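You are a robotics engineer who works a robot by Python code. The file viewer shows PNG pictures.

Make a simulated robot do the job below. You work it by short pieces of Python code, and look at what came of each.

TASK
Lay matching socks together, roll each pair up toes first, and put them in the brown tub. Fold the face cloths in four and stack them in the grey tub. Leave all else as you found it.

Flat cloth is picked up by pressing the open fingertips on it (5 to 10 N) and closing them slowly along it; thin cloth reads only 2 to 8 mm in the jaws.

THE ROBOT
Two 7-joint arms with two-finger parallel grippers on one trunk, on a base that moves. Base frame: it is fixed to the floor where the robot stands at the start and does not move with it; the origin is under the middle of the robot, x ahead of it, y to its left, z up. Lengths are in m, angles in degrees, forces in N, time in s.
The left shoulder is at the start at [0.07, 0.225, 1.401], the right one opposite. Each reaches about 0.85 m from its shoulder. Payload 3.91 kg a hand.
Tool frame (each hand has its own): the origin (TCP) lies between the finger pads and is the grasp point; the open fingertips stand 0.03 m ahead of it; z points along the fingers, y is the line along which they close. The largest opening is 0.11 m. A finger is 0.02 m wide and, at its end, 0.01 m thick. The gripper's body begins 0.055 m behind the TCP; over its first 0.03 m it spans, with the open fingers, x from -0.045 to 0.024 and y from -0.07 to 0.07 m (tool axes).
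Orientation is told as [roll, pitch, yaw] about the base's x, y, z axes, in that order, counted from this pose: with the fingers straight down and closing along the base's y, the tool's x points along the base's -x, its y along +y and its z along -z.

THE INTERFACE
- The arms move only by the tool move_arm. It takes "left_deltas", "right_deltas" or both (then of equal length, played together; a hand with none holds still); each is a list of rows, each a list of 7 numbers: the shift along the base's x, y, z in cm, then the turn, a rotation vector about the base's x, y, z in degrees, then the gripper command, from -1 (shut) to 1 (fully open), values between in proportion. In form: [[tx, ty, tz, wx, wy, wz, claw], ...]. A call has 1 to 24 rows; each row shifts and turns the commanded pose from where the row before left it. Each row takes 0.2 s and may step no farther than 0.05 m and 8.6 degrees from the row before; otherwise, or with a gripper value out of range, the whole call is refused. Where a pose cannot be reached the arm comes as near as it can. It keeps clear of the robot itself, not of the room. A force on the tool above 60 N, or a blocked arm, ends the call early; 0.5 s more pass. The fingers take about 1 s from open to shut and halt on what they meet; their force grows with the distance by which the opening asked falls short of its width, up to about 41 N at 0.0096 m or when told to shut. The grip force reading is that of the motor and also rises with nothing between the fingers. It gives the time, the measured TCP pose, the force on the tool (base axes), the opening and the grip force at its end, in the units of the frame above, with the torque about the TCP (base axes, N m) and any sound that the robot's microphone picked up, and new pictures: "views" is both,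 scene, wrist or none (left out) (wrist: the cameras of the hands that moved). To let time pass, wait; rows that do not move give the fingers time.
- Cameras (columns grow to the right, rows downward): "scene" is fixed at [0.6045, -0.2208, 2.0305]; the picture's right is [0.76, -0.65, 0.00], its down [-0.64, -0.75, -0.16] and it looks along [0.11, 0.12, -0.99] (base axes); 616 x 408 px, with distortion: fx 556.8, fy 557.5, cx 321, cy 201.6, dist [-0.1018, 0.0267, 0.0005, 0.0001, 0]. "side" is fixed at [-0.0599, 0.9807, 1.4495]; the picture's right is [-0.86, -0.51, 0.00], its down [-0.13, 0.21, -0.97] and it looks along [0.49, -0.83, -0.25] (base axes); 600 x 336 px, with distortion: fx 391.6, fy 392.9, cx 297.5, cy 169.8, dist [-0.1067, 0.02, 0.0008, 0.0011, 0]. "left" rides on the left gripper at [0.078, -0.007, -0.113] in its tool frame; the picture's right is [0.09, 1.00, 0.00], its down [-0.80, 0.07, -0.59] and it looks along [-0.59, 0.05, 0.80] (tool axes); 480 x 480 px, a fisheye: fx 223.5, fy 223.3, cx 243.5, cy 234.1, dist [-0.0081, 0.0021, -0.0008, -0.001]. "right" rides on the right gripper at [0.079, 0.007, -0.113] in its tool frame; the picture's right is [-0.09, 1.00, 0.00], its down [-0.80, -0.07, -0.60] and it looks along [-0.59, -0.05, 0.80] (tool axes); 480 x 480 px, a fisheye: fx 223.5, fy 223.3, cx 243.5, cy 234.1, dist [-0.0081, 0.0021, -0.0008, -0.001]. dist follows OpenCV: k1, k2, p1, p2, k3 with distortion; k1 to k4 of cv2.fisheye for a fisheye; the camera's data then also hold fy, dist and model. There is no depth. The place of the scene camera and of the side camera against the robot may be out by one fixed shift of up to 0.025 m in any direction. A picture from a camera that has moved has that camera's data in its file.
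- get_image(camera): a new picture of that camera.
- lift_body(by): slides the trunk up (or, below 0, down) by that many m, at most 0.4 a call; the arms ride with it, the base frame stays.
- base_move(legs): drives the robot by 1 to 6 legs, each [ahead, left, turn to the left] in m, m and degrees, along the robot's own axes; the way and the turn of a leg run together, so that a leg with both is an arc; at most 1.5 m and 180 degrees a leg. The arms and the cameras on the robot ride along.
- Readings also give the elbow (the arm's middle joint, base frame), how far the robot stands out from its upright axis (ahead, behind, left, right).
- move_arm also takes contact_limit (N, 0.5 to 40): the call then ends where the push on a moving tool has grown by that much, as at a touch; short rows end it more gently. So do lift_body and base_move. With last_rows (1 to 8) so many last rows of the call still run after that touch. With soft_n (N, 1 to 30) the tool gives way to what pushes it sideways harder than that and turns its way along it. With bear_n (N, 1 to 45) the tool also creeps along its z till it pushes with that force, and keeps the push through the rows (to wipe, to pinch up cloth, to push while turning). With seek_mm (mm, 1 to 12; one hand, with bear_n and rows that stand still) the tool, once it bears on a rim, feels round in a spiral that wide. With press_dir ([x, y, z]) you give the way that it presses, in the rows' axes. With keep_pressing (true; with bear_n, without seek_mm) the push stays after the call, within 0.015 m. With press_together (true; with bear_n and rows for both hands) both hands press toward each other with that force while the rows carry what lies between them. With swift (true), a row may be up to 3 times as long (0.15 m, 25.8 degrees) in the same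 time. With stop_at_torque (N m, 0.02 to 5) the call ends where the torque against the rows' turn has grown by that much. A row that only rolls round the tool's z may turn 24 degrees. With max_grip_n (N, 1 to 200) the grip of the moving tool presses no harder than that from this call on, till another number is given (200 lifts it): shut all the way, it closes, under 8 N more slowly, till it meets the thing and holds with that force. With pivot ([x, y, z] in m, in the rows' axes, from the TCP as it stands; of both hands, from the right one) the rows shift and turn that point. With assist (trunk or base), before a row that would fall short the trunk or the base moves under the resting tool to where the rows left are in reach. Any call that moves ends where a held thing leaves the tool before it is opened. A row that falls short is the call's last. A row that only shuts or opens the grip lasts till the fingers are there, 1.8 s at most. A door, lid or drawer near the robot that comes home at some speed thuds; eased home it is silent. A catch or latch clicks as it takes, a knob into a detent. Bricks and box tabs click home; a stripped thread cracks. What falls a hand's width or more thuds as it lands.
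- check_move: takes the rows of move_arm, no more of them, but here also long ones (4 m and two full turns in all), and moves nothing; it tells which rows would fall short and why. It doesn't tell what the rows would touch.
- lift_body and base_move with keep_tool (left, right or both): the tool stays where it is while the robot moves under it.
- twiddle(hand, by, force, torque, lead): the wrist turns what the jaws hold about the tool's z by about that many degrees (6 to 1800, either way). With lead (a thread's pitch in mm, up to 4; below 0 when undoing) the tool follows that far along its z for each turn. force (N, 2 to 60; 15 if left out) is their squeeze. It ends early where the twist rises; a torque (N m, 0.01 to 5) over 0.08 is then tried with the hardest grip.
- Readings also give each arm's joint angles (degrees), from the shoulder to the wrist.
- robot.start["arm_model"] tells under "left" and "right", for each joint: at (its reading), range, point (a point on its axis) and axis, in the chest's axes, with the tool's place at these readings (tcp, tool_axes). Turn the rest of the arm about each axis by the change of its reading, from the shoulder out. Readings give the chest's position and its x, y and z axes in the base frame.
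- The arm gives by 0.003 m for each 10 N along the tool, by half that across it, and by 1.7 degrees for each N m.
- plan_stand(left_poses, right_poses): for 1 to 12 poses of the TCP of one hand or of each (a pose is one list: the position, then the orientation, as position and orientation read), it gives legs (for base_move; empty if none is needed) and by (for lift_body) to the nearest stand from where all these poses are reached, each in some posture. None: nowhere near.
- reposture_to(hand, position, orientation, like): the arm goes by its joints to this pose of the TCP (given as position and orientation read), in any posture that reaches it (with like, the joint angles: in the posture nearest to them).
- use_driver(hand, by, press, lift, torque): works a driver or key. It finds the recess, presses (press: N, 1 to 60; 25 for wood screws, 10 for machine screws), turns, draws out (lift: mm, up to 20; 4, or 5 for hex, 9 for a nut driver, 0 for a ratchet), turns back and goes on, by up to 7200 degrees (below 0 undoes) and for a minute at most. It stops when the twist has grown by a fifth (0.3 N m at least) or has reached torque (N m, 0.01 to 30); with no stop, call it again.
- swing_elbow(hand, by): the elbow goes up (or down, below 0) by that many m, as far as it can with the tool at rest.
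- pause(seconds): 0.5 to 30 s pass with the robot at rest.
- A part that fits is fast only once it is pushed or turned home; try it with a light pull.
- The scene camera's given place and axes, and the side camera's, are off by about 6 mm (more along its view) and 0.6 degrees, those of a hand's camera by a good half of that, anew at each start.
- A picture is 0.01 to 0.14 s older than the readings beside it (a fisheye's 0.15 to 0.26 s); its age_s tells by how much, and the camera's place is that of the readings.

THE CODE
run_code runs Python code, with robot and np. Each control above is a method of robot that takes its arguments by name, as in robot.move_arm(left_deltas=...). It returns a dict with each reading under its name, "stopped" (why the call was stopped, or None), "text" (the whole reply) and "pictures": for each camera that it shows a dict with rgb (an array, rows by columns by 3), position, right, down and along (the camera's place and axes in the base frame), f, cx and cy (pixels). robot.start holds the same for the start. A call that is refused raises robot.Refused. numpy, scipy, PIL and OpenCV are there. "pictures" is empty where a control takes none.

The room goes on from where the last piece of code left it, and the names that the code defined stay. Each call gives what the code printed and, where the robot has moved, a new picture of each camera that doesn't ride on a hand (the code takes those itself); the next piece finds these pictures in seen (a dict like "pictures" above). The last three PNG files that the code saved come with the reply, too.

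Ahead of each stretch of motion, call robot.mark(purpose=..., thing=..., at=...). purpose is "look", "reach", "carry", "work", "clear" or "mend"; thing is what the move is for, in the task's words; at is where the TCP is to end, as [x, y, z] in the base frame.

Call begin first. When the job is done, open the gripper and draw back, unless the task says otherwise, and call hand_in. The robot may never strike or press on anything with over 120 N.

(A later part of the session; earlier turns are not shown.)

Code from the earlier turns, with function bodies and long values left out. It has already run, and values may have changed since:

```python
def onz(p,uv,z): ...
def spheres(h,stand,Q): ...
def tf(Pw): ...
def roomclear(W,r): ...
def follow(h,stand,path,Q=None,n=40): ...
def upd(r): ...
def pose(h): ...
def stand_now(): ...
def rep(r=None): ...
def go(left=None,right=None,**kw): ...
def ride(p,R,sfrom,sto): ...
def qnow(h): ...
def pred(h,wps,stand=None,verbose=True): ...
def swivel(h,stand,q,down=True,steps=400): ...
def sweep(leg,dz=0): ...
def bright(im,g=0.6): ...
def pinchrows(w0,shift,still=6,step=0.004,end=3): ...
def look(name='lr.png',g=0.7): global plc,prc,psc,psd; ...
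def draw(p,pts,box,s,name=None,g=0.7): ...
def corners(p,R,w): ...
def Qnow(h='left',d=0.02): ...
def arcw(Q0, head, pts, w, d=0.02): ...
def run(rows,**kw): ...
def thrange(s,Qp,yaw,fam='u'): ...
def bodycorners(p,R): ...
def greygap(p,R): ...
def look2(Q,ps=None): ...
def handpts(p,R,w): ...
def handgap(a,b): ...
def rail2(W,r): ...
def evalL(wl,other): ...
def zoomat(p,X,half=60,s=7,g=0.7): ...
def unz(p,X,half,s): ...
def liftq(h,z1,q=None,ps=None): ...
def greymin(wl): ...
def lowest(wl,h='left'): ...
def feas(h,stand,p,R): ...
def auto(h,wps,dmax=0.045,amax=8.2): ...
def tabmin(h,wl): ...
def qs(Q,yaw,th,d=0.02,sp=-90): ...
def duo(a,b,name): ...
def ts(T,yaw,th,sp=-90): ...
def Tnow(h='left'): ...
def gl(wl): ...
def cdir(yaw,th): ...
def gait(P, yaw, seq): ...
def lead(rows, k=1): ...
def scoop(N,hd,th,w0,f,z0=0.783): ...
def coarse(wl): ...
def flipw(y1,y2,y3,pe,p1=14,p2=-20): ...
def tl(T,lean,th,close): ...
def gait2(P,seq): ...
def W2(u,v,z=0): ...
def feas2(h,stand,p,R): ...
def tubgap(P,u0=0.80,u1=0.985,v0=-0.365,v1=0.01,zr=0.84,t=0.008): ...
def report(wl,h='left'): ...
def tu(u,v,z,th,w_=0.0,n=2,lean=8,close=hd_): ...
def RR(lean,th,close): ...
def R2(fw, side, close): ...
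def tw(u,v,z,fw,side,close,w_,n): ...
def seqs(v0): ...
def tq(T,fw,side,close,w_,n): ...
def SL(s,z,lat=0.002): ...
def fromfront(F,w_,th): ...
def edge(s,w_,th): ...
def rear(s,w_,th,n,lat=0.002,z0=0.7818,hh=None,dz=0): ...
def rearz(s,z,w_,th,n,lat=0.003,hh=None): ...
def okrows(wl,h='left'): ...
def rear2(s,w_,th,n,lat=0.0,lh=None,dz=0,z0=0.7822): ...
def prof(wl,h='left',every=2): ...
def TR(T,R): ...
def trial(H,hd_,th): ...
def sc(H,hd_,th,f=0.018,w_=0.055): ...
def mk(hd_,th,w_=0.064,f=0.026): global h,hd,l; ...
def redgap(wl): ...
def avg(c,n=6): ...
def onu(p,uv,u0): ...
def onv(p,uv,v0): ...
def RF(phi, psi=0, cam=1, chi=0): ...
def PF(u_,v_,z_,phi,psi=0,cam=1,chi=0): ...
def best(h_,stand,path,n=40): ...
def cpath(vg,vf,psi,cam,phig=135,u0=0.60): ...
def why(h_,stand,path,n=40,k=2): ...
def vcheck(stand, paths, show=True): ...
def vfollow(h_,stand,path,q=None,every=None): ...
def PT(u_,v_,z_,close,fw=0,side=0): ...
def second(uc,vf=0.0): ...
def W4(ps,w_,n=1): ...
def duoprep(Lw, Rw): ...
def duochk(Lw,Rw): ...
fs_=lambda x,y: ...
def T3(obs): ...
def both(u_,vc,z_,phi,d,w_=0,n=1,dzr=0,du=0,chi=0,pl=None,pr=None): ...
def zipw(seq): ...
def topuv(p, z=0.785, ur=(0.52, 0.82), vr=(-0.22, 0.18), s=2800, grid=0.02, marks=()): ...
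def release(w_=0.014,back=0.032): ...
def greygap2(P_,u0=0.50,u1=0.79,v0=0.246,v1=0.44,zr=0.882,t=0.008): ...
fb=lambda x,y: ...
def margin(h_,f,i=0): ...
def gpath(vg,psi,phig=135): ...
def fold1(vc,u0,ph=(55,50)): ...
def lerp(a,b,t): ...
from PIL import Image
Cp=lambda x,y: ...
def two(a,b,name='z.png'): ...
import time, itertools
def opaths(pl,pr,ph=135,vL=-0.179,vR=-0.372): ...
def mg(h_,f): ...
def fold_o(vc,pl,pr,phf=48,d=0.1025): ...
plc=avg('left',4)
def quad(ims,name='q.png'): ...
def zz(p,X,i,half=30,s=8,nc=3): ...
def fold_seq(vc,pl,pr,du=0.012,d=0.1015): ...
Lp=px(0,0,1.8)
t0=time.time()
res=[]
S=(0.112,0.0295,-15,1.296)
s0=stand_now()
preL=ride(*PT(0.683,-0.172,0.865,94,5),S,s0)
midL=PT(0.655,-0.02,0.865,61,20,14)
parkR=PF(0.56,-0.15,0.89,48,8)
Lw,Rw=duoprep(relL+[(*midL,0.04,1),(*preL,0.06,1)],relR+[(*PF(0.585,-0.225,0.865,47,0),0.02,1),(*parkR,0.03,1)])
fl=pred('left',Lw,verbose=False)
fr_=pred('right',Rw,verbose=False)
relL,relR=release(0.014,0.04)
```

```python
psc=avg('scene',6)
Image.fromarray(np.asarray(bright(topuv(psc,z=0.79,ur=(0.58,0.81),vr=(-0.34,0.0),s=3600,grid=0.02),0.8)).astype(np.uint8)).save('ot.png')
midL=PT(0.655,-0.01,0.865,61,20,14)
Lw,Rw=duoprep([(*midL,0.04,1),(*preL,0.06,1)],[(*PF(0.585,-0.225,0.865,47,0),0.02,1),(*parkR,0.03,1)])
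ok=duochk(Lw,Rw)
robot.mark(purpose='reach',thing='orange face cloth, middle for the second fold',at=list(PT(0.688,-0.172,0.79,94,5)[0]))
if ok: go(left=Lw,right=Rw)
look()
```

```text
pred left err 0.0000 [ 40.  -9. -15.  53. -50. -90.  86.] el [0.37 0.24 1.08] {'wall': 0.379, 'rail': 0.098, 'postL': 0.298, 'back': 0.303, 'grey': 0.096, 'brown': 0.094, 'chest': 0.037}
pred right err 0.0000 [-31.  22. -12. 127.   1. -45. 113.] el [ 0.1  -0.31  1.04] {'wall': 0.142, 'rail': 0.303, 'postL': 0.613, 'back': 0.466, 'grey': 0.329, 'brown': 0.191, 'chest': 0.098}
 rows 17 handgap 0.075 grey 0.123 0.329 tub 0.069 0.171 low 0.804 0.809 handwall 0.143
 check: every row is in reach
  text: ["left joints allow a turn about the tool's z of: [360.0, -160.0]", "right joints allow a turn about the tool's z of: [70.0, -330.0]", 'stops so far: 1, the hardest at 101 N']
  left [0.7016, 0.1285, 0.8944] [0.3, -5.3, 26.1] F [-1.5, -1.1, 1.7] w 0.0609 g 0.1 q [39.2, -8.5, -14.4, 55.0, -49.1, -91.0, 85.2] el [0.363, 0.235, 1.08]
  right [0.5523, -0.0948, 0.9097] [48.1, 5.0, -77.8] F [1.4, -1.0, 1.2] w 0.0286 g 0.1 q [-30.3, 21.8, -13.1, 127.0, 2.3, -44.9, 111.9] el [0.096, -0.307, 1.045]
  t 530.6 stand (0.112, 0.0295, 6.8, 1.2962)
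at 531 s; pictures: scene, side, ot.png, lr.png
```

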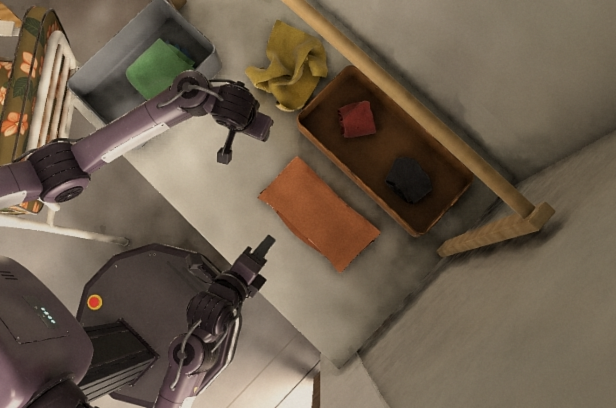

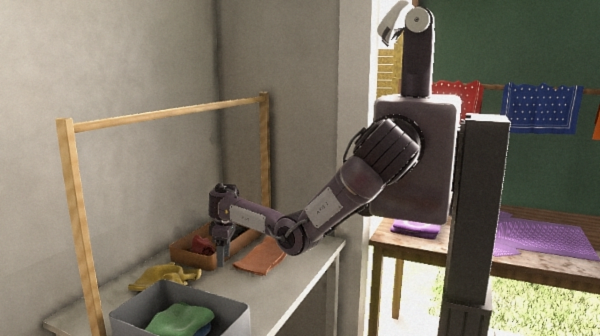

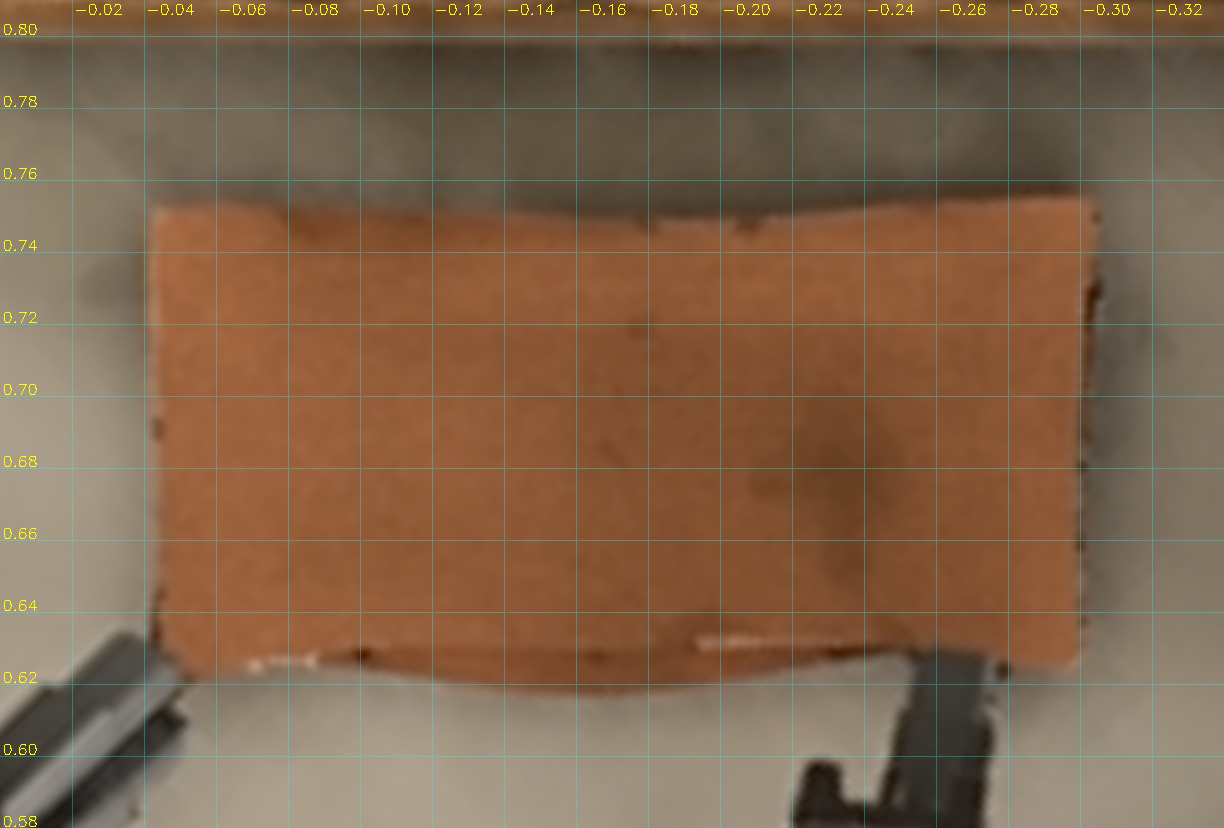

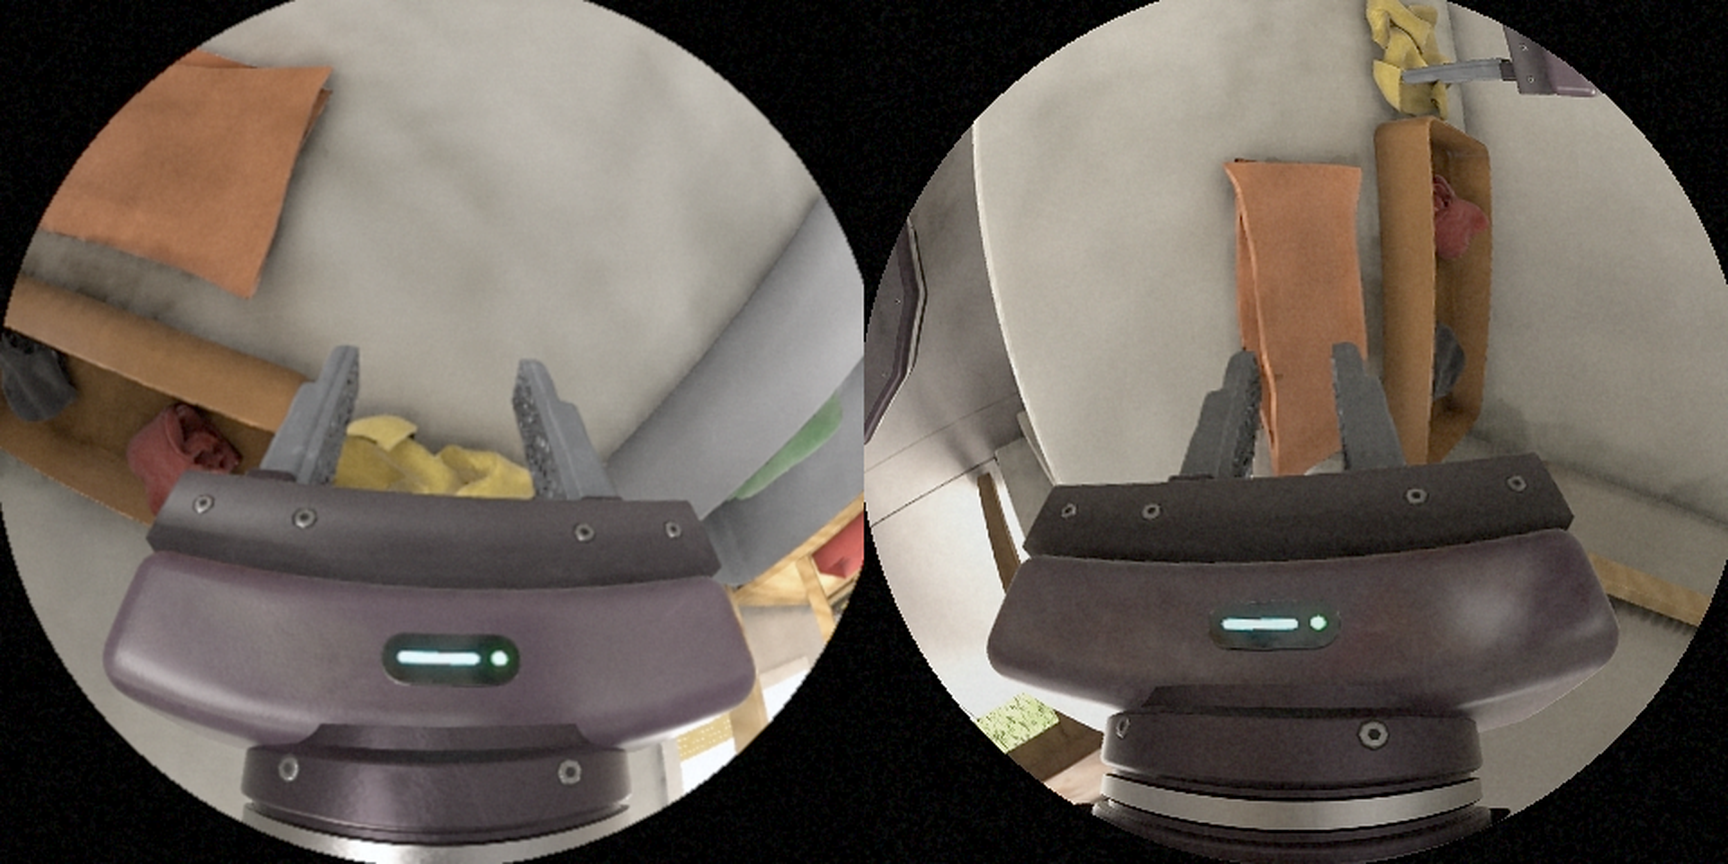

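```python
leg=[0,0,-21.8]; sweep(leg)
r=upd(robot.base_move(legs=[leg])); rep(r)
print(tf(Tnow('left')))
look()
```

```text
end [  0.112   0.03  -15.      1.296] {'lwall': 0.196, 'lrail': 0.097, 'lpostL': 0.304, 'lback': 0.305, 'lgrey': 0.144, 'lbrown': 0.09, 'rwall': 0.101, 'rrail': 0.312, 'rpostL': 0.616, 'rback': 0.526, 'rgrey': 0.332, 'rbrown': 0.263} base centre to chair foot, wall end, legs [0.35 0.54 0.57 0.55]
  text: ['stops so far: 1, the hardest at 101 N']
  left [0.6974, -0.0942, 0.8943] [0.3, -5.3, 4.5] F [-1.4, -0.9, 1.3] w 0.0609 g 0.0 q [39.3, -8.5, -14.4, 55.0, -49.1, -91.0, 85.2] el [0.421, 0.128, 1.08]
  right [0.4764, -0.2472, 0.9098] [48.1, 5.0, -99.3] F [1.1, -1.2, 1.0] w 0.0286 g 0.0 q [-30.2, 21.8, -13.1, 127.0, 2.3, -44.9, 111.8] el [-0.026, -0.277, 1.045]
  t 532.3 stand (0.1127, 0.0298, -15.0, 1.2963)
[ 0.6859 -0.1689  0.8644]
at 532 s; pictures: scene, side, lr.png
```

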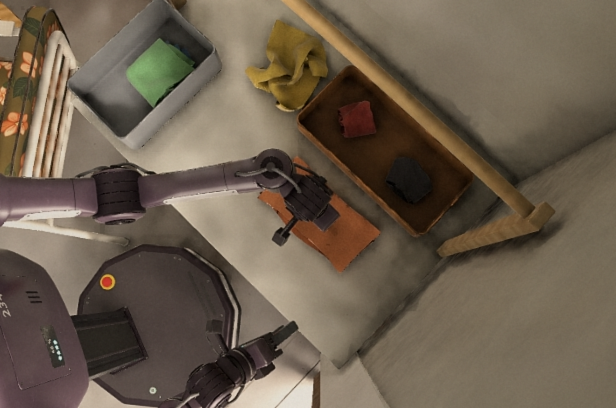

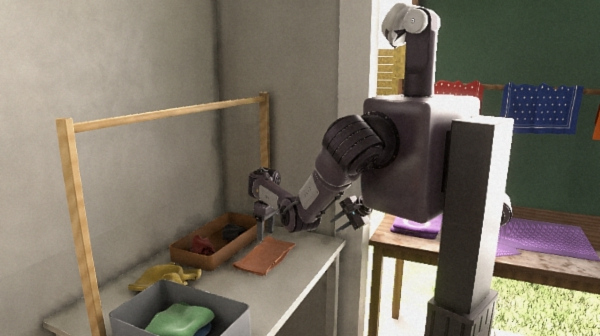

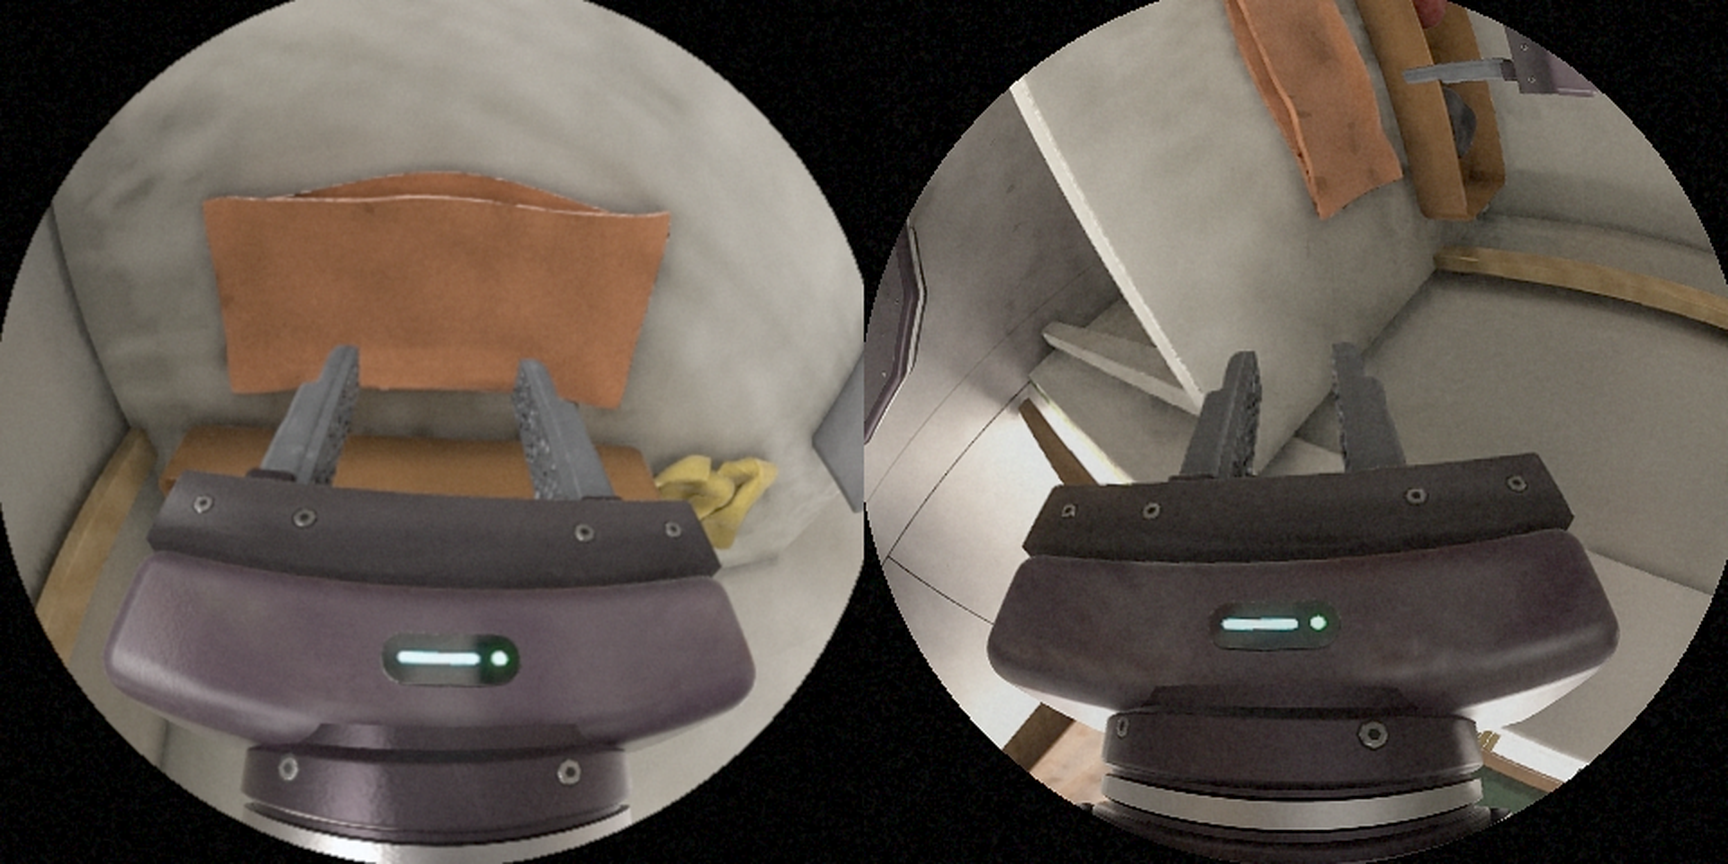

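```python
cs=np.array([tf(onz(plc,Lp(*q_),z_))[0] for q_,z_ in[((204,201),0.789),((671,214),0.789),((617,408),0.795),((234,392),0.795)]]); print(cs.round(4),cs.mean(0))
print('hem mid',tf(onz(plc,Lp(440,173),0.785)),tf(onz(plc,Lp(440,199),0.793)),'crease mid',tf(onz(plc,Lp(430,391),0.795)))
ax=(cs[1]+cs[2]-cs[0]-cs[3])[:2]; print('long axis',np.degrees(np.arctan2(ax[1],ax[0]))+6.2)
for fw in(5,3,0):
    wl=W4([PT(0.686,cs.mean(0)[1],0.81,96,fw),PT(0.686,cs.mean(0)[1],0.785,96,fw),PT(0.686,cs.mean(0)[1],0.90,96,fw),PT(0.675,-0.13,0.97,96,fw+4)],0.06,3)
    f=pred('left',wl); print(fw,margin('left',f),okrows(wl))
```

```text
[[ 0.6254 -0.3014  0.789 ]
 [ 0.6171 -0.0424  0.789 ]
 [ 0.7542 -0.0381  0.795 ]
 [ 0.7564 -0.3057  0.795 ]] [ 0.6883 -0.1719  0.792 ]
hem mid [[ 0.6174 -0.1715  0.785 ]] [[ 0.6301 -0.1707  0.793 ]] crease mid [[ 0.7493 -0.1693  0.795 ]]
long axis 97.3528920247784
pred left err 0.0000 [  32.  -16.   -2.   80.  -50. -113.   77.] el [0.38 0.1  1.06] {'wall': 0.191, 'rail': 0.097, 'postL': 0.437, 'back': 0.343, 'grey': 0.198, 'brown': 0.081, 'chest': 0.007}
5 2(j6) (True, 'every row is in reach')
pred left err 0.0000 [  32.  -16.   -3.   79.  -43. -113.   71.] el [0.38 0.11 1.06] {'wall': 0.191, 'rail': 0.09, 'postL': 0.439, 'back': 0.34, 'grey': 0.201, 'brown': 0.077, 'chest': 0.008}
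3 2(j6) (True, 'every row is in reach')
pred left err 0.0001 [  33.  -15.   -5.   79.  -30. -113.   61.] el [0.39 0.11 1.06] {'wall': 0.191, 'rail': 0.079, 'postL': 0.441, 'back': 0.334, 'grey': 0.201, 'brown': 0.072, 'chest': 0.012}
0 2(j6) (True, 'every row is in reach')
at 532 s; pictures: scene, side
```

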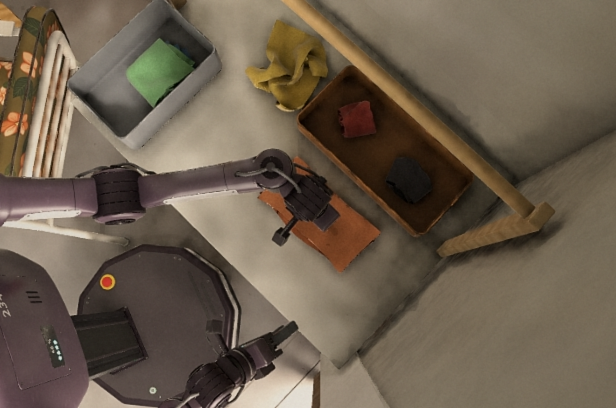

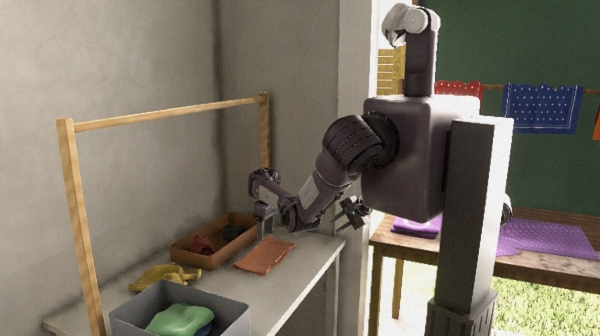

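```python
wl=W4([PT(0.687,-0.172,0.815,96.8,3),PT(0.687,-0.172,0.793,96.8,3)],0.06,2)
go(left=wl)
r=run({'left':pinchrows(0.06,[0,0,0],still=4,step=0.007,end=1)},bear_n=7)
print(tf(Tnow('left')))
look()
```

```text
text: ["left joints allow a turn about the tool's z of: [290.0, -100.0]", 'stops so far: 1, the hardest at 101 N']
  left [0.6997, -0.0975, 0.8224] [0.0, -3.1, 6.8] F [-0.2, -0.3, 2.5] w 0.0609 g 0.0 q [42.7, -6.9, -22.9, 39.6, -38.3, -76.3, 81.3] el [0.435, 0.131, 1.091]
  right [0.476, -0.2476, 0.9097] [48.1, 5.0, -99.3] F [1.0, -1.0, 1.2] w 0.0286 g 0.1 q [-30.3, 21.8, -13.1, 127.0, 2.3, -44.9, 111.8] el [-0.026, -0.277, 1.045]
  t 533.7 stand (0.1127, 0.0299, -15.0, 1.2963)
  text: ["left joints allow a turn about the tool's z of: [280.0, -90.0]", 'stops so far: 1, the hardest at 101 N']
  left [0.7007, -0.0986, 0.8195] [-0.2, -3.1, 6.9] F [-1.4, -0.4, 8.0] w 0.0088 g 40.4 q [43.4, -7.1, -23.2, 37.8, -37.1, -75.2, 80.3] el [0.437, 0.128, 1.094]
  right [0.4757, -0.2476, 0.9098] [48.2, 5.0, -99.4] F [1.0, -1.1, 1.2] w 0.0286 g 0.0 q [-30.2, 21.8, -13.1, 126.9, 2.2, -44.9, 111.9] el [-0.026, -0.277, 1.044]
  t 539.0 stand (0.1127, 0.0298, -15.0, 1.2963)
[ 0.6876 -0.1738  0.7895]
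at 539 s; pictures: scene, side, lr.png
```

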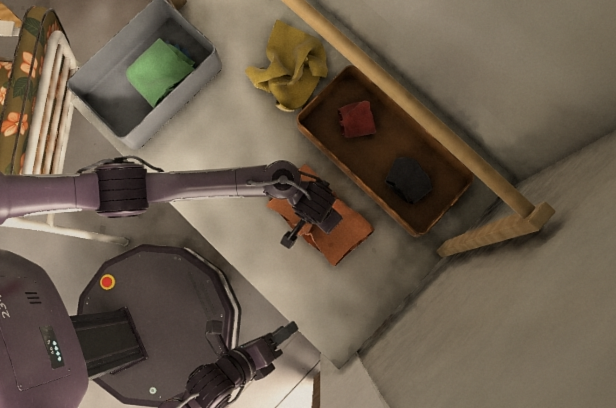

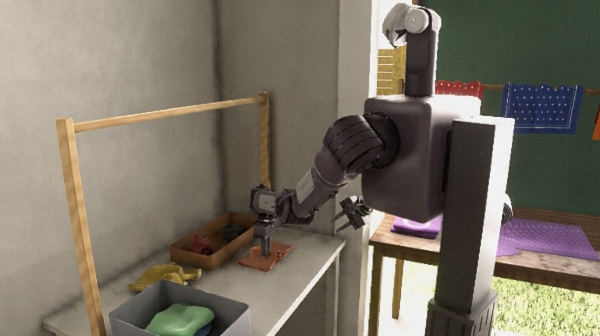

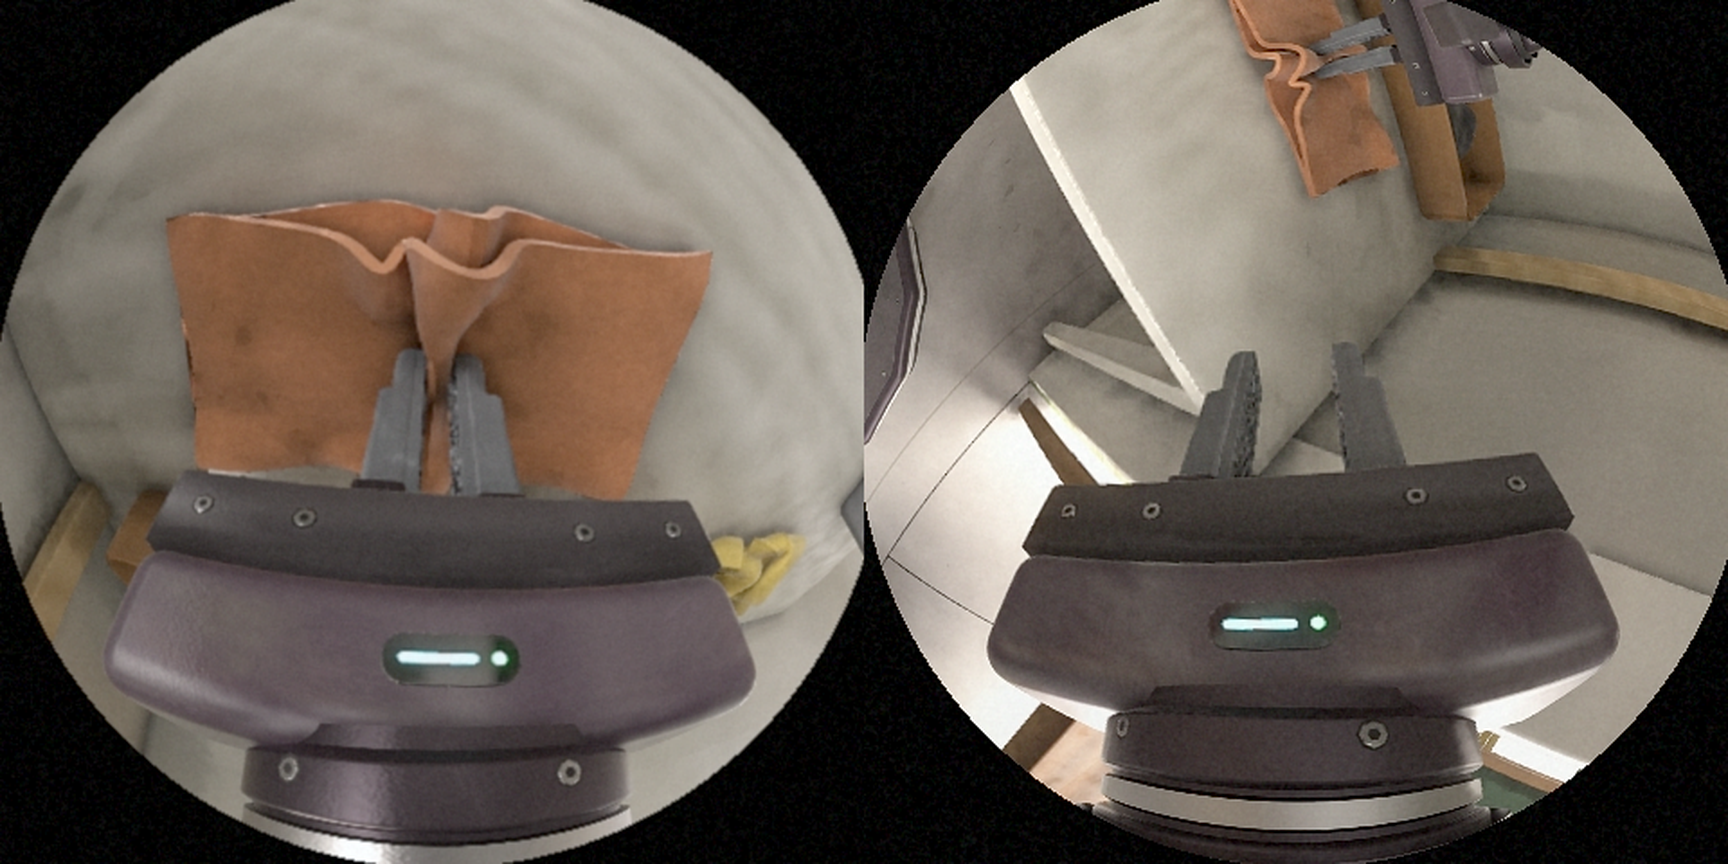

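```python
wl=W4([PT(0.687,-0.173,0.84,96.8,3),PT(0.686,-0.173,0.90,96.8,5),PT(0.68,-0.168,0.95,96.8,9)],0,3)
f=pred('left',wl); print(margin('left',f)); ok=okrows(wl); print(ok)
robot.mark(purpose='carry',thing='orange face cloth, folded over its middle, to the grey tub',at=list(PT(0.63,0.322,0.86,6.2,21)[0]))
if ok[0]: go(left=wl)
look()
```

```text
pred left err 0.0000 [  37.  -15.   -7.   68.  -52. -106.   86.] el [0.4  0.1  1.08] {'wall': 0.19, 'rail': 0.098, 'postL': 0.441, 'back': 0.338, 'grey': 0.207, 'brown': 0.078, 'chest': 0.022}
8(j2)
(True, 'every row is in reach')
  text: ["left joints allow a turn about the tool's z of: [30.0, -190.0]", 'stops so far: 1, the hardest at 101 N']
  left [0.688, -0.0926, 0.9759] [0.1, -9.0, 6.7] F [-0.3, -1.8, 0.6] w 0.0082 g 37.2 q [33.0, -9.6, -19.6, 76.4, -13.5, -104.2, 56.4] el [0.395, 0.128, 1.06]
  right [0.4758, -0.2476, 0.9098] [48.1, 5.0, -99.3] F [0.7, -1.3, 1.2] w 0.0286 g 0.1 q [-30.2, 21.8, -13.1, 127.0, 2.3, -44.9, 111.9] el [-0.026, -0.277, 1.044]
  t 541.9 stand (0.1127, 0.0299, -15.0, 1.2961)
at 544 s; pictures: scene, side, lr.png
```

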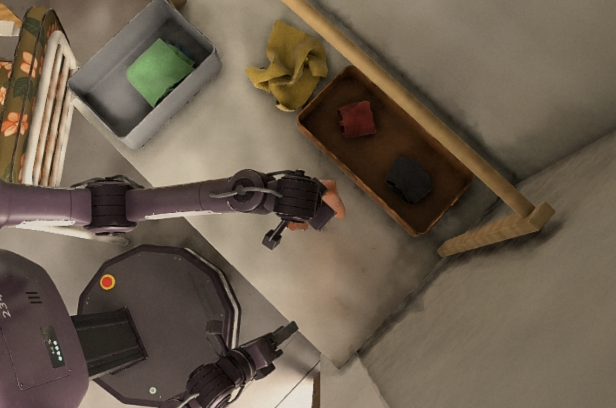

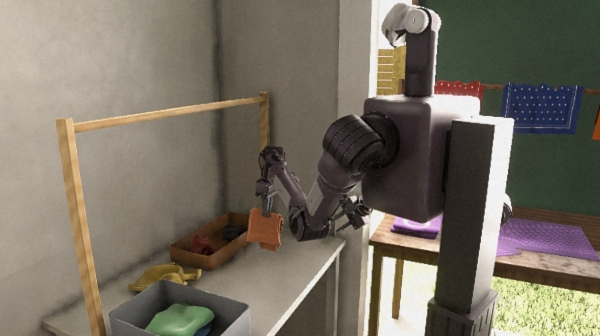

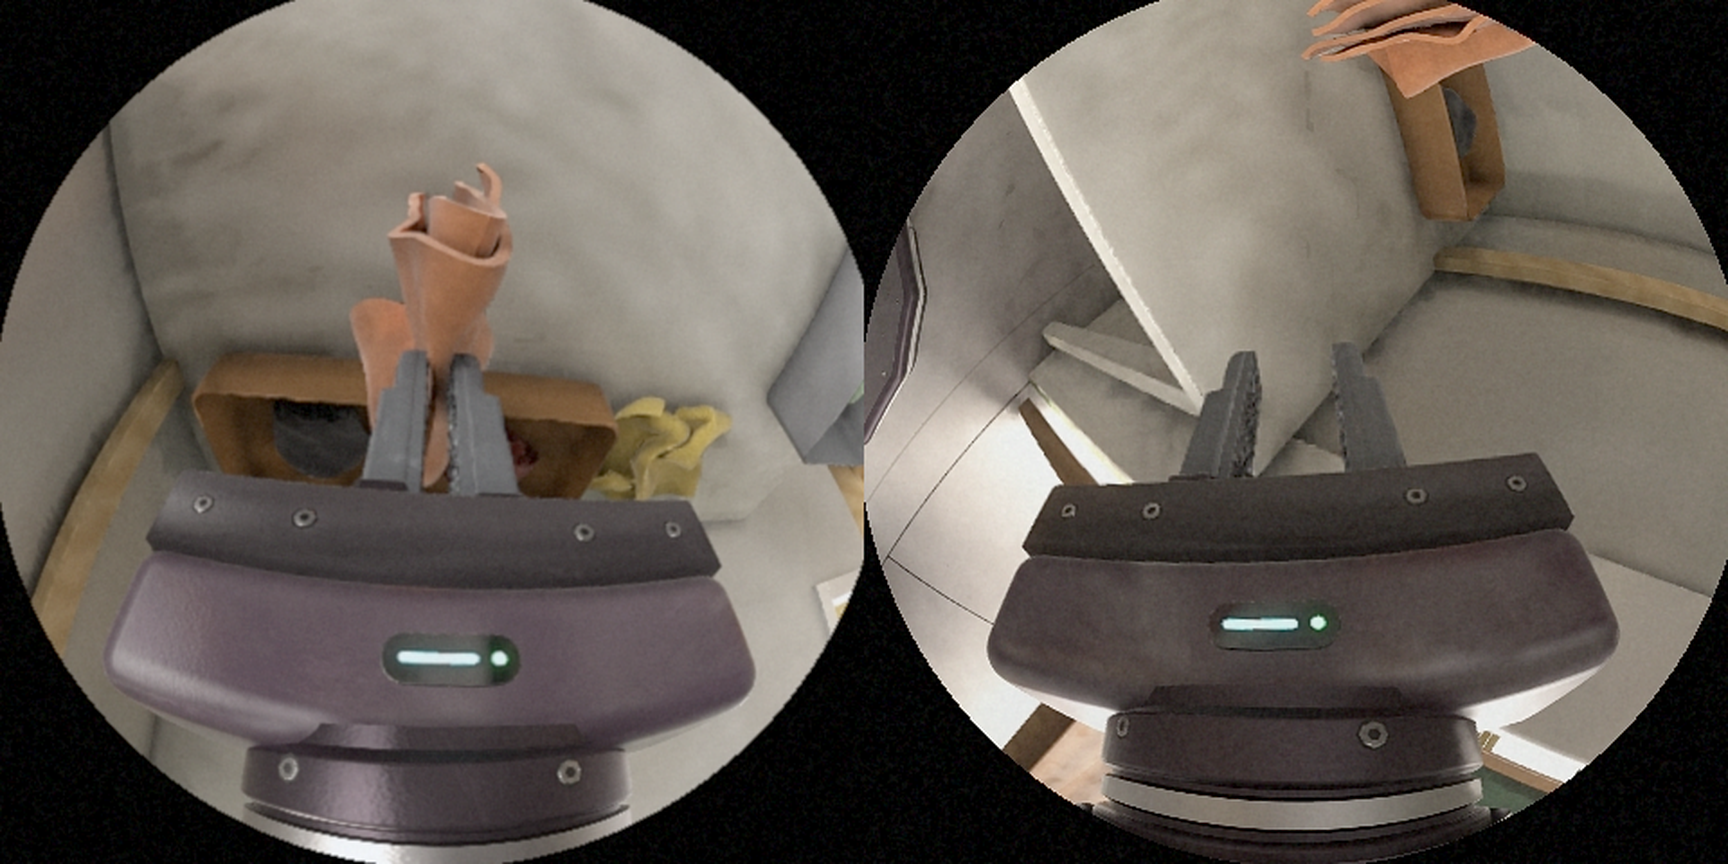

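```python
leg=[0,0,21.8]; sweep(leg)
r=upd(robot.base_move(legs=[leg])); rep(r)
print(tf(Tnow('left')))
look()
plcY=avg('left',5); prcY=avg('right',5)
```

```text
end [0.113 0.03  6.8   1.296] {'lwall': 0.211, 'lrail': 0.077, 'lpostL': 0.321, 'lback': 0.317, 'lgrey': 0.165, 'lbrown': 0.16, 'rwall': 0.106, 'rrail': 0.307, 'rpostL': 0.609, 'rback': 0.521, 'rgrey': 0.326, 'rbrown': 0.259} base centre to chair foot, wall end, legs [0.35 0.54 0.57 0.55]
  text: ['stops so far: 1, the hardest at 101 N']
  left [0.693, 0.1293, 0.9758] [0.0, -8.9, 28.4] F [-0.2, -2.3, 0.8] w 0.0078 g 36.6 q [33.1, -9.7, -19.4, 76.2, -13.5, -104.2, 56.2] el [0.338, 0.225, 1.06]
  right [0.5528, -0.0933, 0.9097] [48.1, 5.0, -77.6] F [1.1, -0.6, 0.4] w 0.0286 g 0.1 q [-30.3, 21.8, -13.1, 127.0, 2.3, -44.9, 111.9] el [0.098, -0.307, 1.044]
  t 546.5 stand (0.1136, 0.0276, 7.1, 1.2962)
[0.7072 0.0555 0.9462]
at 549 s; pictures: scene, side, lr.png
```

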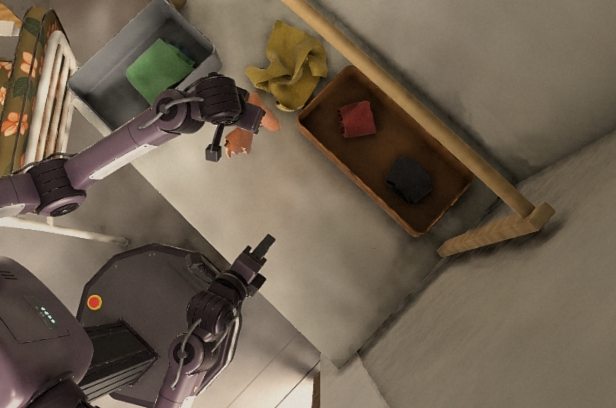

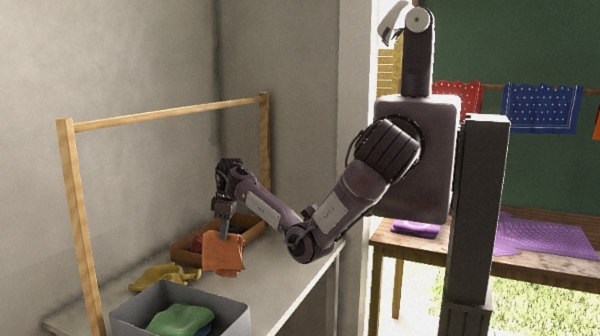

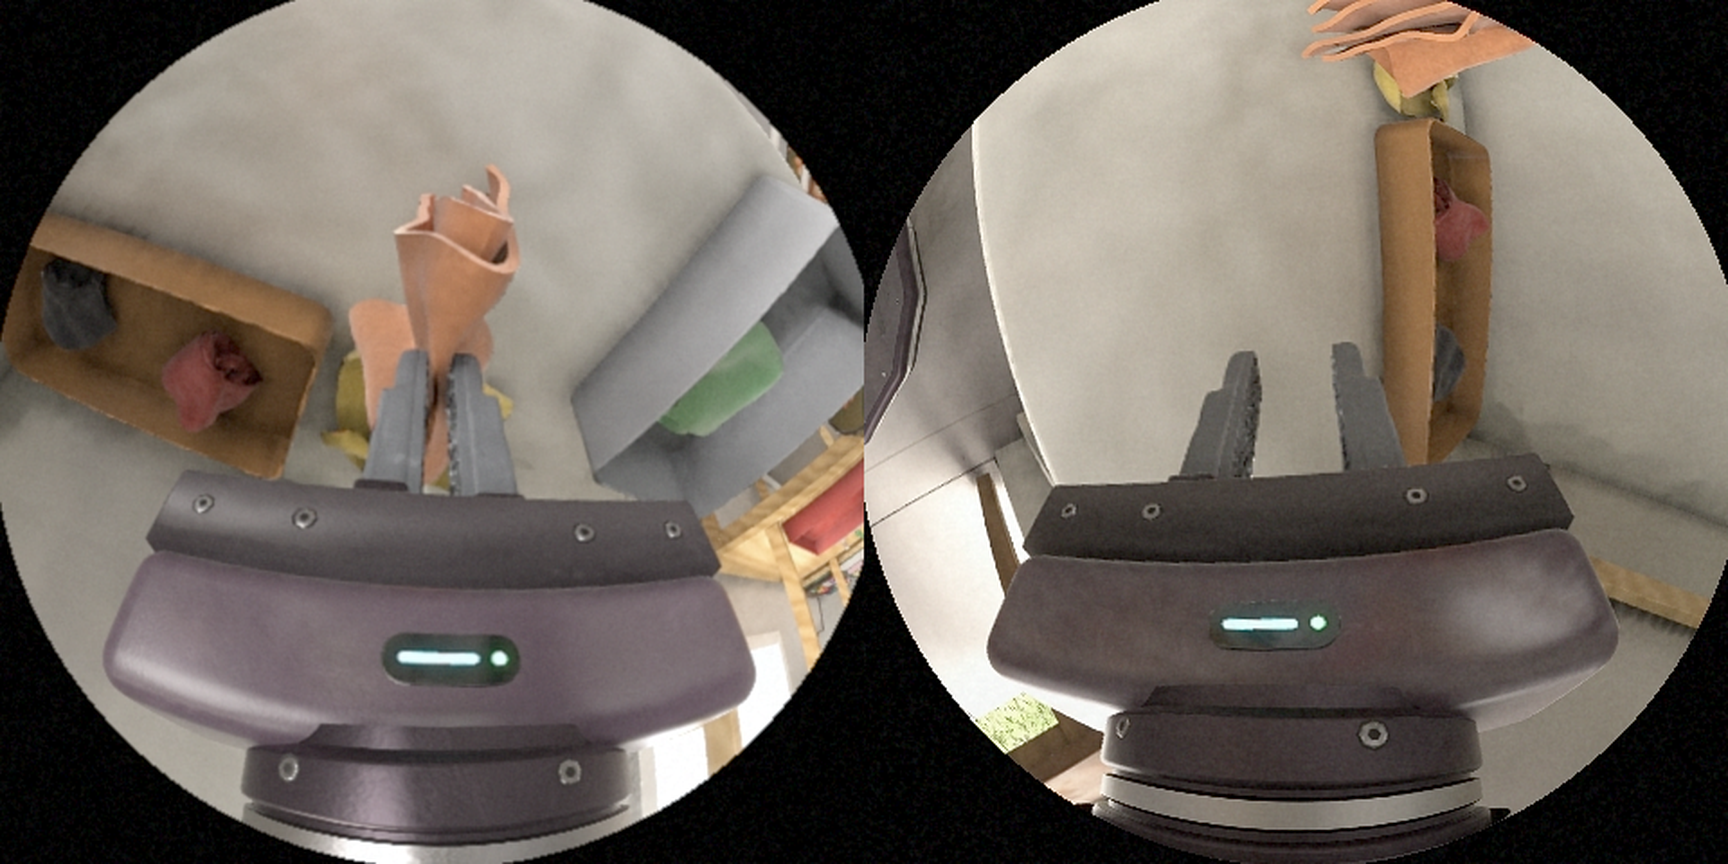

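```python
for fw in(14,22,30):
    path=[PT(0.712,0.11,1.01,85,fw-4),PT(0.728,0.21,1.03,45,fw),PT(0.75,0.305,1.025,12,fw),PT(0.76,0.318,0.985,6.2,fw-2)]
    wl=auto('left',W4(path,0,1)); f=pred('left',wl); print(fw,[w[3] for w in wl],margin('left',f),okrows(wl))
    f2=follow('left',stand_now(),[path[-1],PT(0.76,0.318,0.955,6.2,18),PT(0.63,0.318,0.86,6.2,22)],Q=f['Q'][-1]); print('   land',margin('left',f2),np.degrees(f2['Q'][-1,0]).round(),f2['W'][-1,0,2].round(2),round(float(f2['rc']['grey'][0]),3))
psc=avg('scene',6); psd=avg('side',6)
two(zoomat(psd,W2(0.68,0.32,0.85),half=55,s=8),zoomat(psc,W2(0.68,0.32,0.85),half=55,s=8))
```

```text
pred left err 0.0000 [  44.    0.   24.   68.  -58. -105.  -54.] el [0.38 0.3  1.1 ] {'wall': 0.419, 'rail': 0.018, 'postL': 0.062, 'back': 0.254, 'grey': 0.127, 'brown': 0.159, 'chest': 0.019}
14 [5, 5, 5, 1] 2(j6) (False, "left hand would fall short: row 4, 5, 6, 7, 8, 9, 10, 11, 12, 13, 14, 15 (row 4: the arm would meet the robot's body; short by 0.011 m and 4.0 degrees; another posture of the arm reaches the last pose; with assist the robot looks for a place from which the rows are in reach)")
   land 10(j6) [  5.   5.  19.  99. -63. -78. -45.] [0.2 0.3 1. ] -0.001
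pred left err 0.0000 [ 39.   1.  23.  75. -66. -98. -48.] el [0.36 0.3  1.08] {'wall': 0.419, 'rail': 0.028, 'postL': 0.081, 'back': 0.27, 'grey': 0.125, 'brown': 0.159, 'chest': 0.016}
22 [5, 5, 5, 1] 8(j6) (False, "left hand would fall short: row 5, 6, 7, 8, 9, 10, 11, 12, 13, 14, 15 (row 5: the arm would meet the robot's body; short by 0.016 m and 6.0 degrees; another posture of the arm reaches the last pose; with assist the robot looks for a place from which the rows are in reach)")
   land 14(j5) [  6.   7.  18.  98. -66. -77. -40.] [0.2  0.31 1.  ] -0.001
pred left err 0.0000 [ 33.   5.  18.  82. -68. -86. -41.] el [0.33 0.31 1.06] {'wall': 0.419, 'rail': 0.041, 'postL': 0.099, 'back': 0.286, 'grey': 0.122, 'brown': 0.159, 'chest': 0.022}
30 [5, 5, 5, 1] 11(j6) (False, "left hand would fall short: row 7, 8, 9, 10, 11, 12, 13, 14, 15 (row 7: the arm would meet the robot's body; short by 0.021 m and 8.0 degrees; another posture of the arm reaches the last pose; with assist the robot looks for a place from which the rows are in reach)")
   land 11(j5) [  6.   9.  17.  98. -68. -76. -37.] [0.2  0.32 1.  ] -0.001
at 549 s; pictures: scene, side, z.png
```

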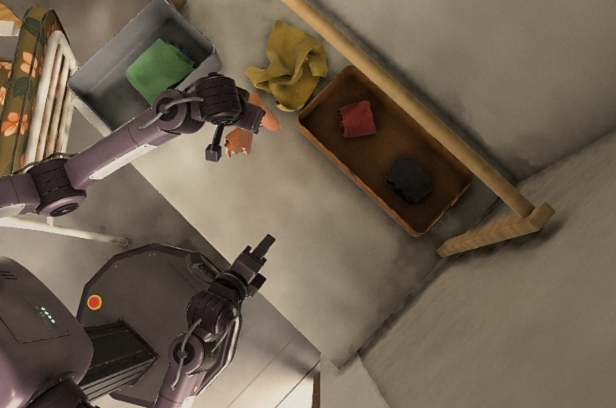

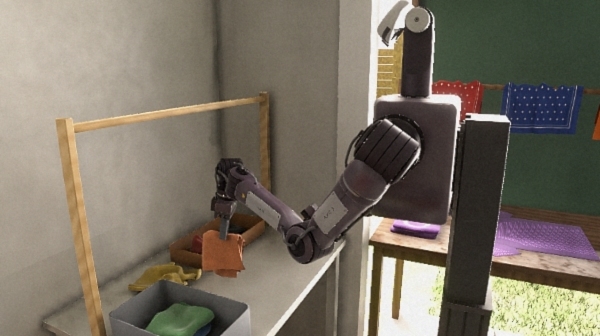

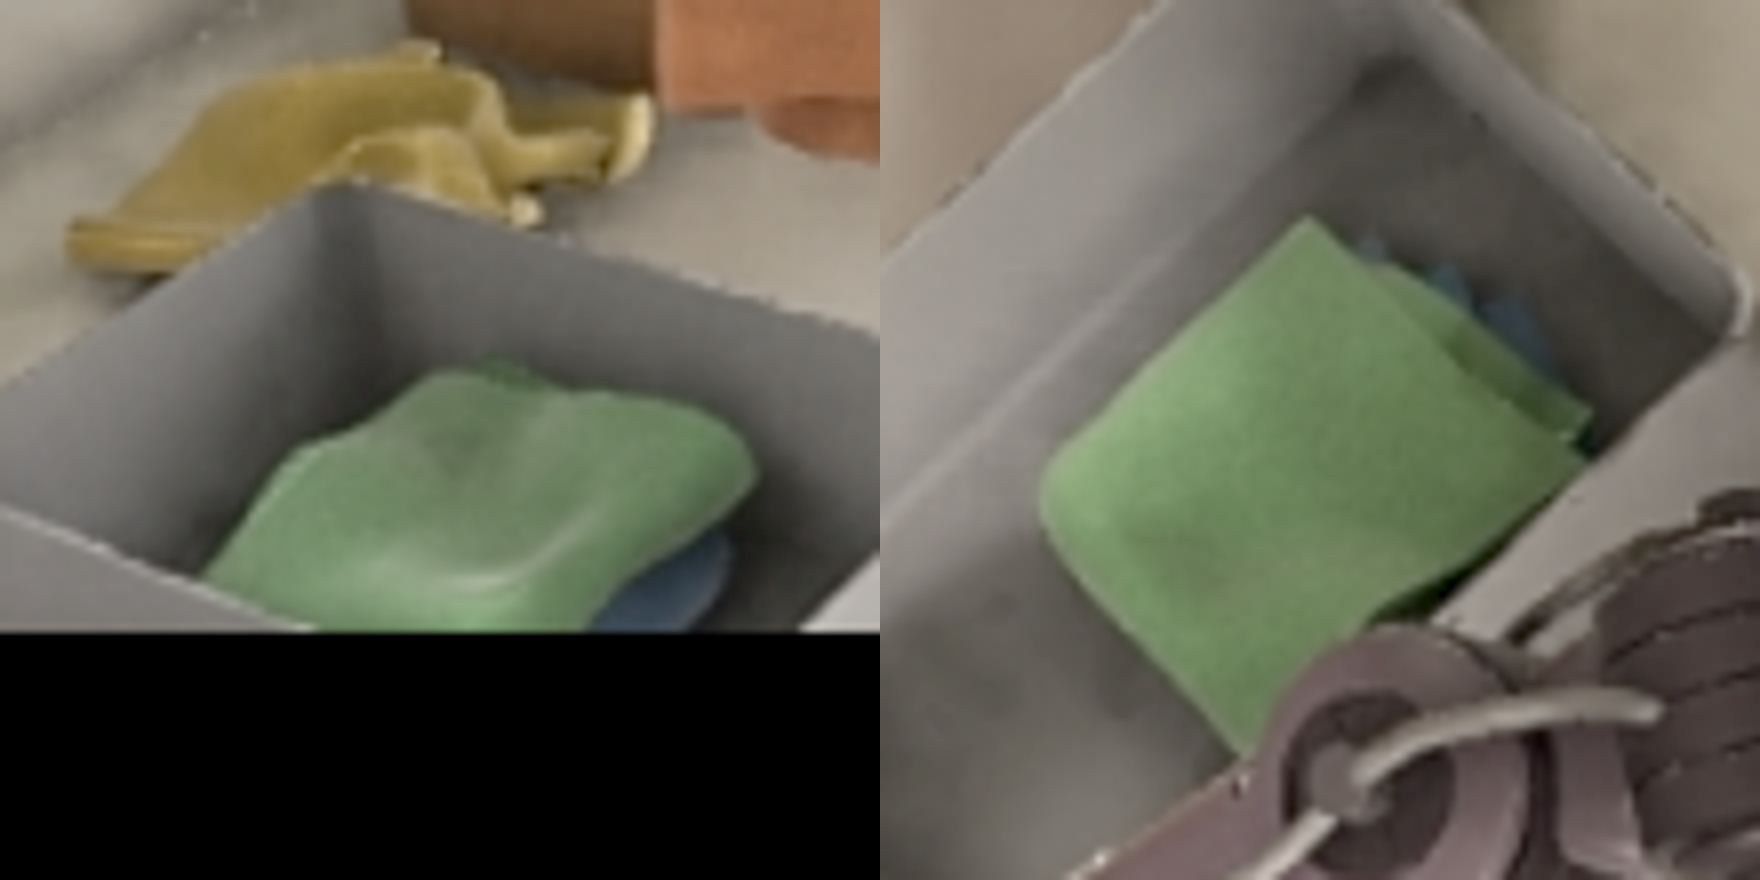

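```python
sw=swivel('left',stand_now(),qnow('left')[0] if np.ndim(qnow('left'))>1 else qnow('left'),down=False)
for r_ in sw[::12]: print(r_[:7].round(),tf(r_[7:]).round(3))
print(sw[-1].round(2))
for name,path in dict(
  a=[PT(0.715,0.13,0.99,110,14,12),PT(0.73,0.2,1.03,70,20,14),PT(0.75,0.305,1.025,15,22,6),PT(0.76,0.318,0.985,6.2,20)],
  b=[PT(0.72,0.09,0.99,60,18,14),PT(0.735,0.17,1.03,20,22,16),PT(0.75,0.305,1.025,6.2,22,8),PT(0.76,0.318,0.985,6.2,20)],
  c=[PT(0.74,0.10,1.0,90,18,4),PT(0.76,0.2,1.03,50,24,8),PT(0.765,0.305,1.025,12,24,4),PT(0.76,0.318,0.985,6.2,20)]).items():
    wl=auto('left',W4(path,0,1)); f=pred('left',wl); print(name,[w[3] for w in wl],margin('left',f),okrows(wl)[1][:200])
```

```text
[  33.  -10.  -19.   76.  -14. -104.   56.] [0.361 0.188 1.061]
[  34.  -12.  -14.   75.  -29. -105.   68.] [0.363 0.179 1.064]
[  35.  -14.   -9.   72.  -45. -106.   80.] [0.368 0.17  1.071]
[  38.  -16.   -4.   67.  -60. -108.   92.] [0.376 0.161 1.082]
[  41.  -18.    2.   62.  -74. -111.  103.] [0.386 0.151 1.095]
[  42.86  -19.93    6.28   58.51  -82.21 -113.36  109.33    0.37    0.19    1.1 ]
pred left err 0.0000 [ 39.   1.  23.  75. -66. -98. -48.] el [0.36 0.3  1.08] {'wall': 0.419, 'rail': 0.028, 'postL': 0.081, 'back': 0.27, 'grey': 0.125, 'brown': 0.159, 'chest': -0.0}
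a [3, 5, 7, 2] 4(j2) left hand would fall short: row 3, 4, 5, 6, 7, 8, 9, 10, 11, 12, 13, 14, 15 (row 3: the arm would meet the robot's body; short by 0.019 m and 4.0 degrees; another posture of the arm reaches the last p
pred left err 0.0000 [ 36.   0.  20.  79. -49. -97. -62.] el [0.35 0.29 1.07] {'wall': 0.419, 'rail': 0.028, 'postL': 0.081, 'back': 0.27, 'grey': 0.125, 'brown': 0.159, 'chest': -0.007}
b [8, 5, 3, 1] 2(j2) left hand would fall short: row 5, 6, 7, 8, 10, 11, 12, 13, 14, 15, 16 (row 5: the arm would meet the robot's body; short by 0.008 m and 7.0 degrees; another posture of the arm reaches the last pose; 
pred left err 0.0000 [ 41.   1.  24.  73. -71. -98. -43.] el [0.36 0.3  1.08] {'wall': 0.419, 'rail': 0.02, 'postL': 0.081, 'back': 0.27, 'grey': 0.125, 'brown': 0.159, 'chest': 0.022}
c [4, 5, 5, 2] 10(j2) left hand would fall short: row 5, 6, 7, 8, 9, 10, 11, 12, 13, 14 (row 5: the arm would meet the robot's body; short by 0.004 m and 2.0 degrees; another posture of the arm reaches the last pose; with
at 549 s; pictures: scene, side
```

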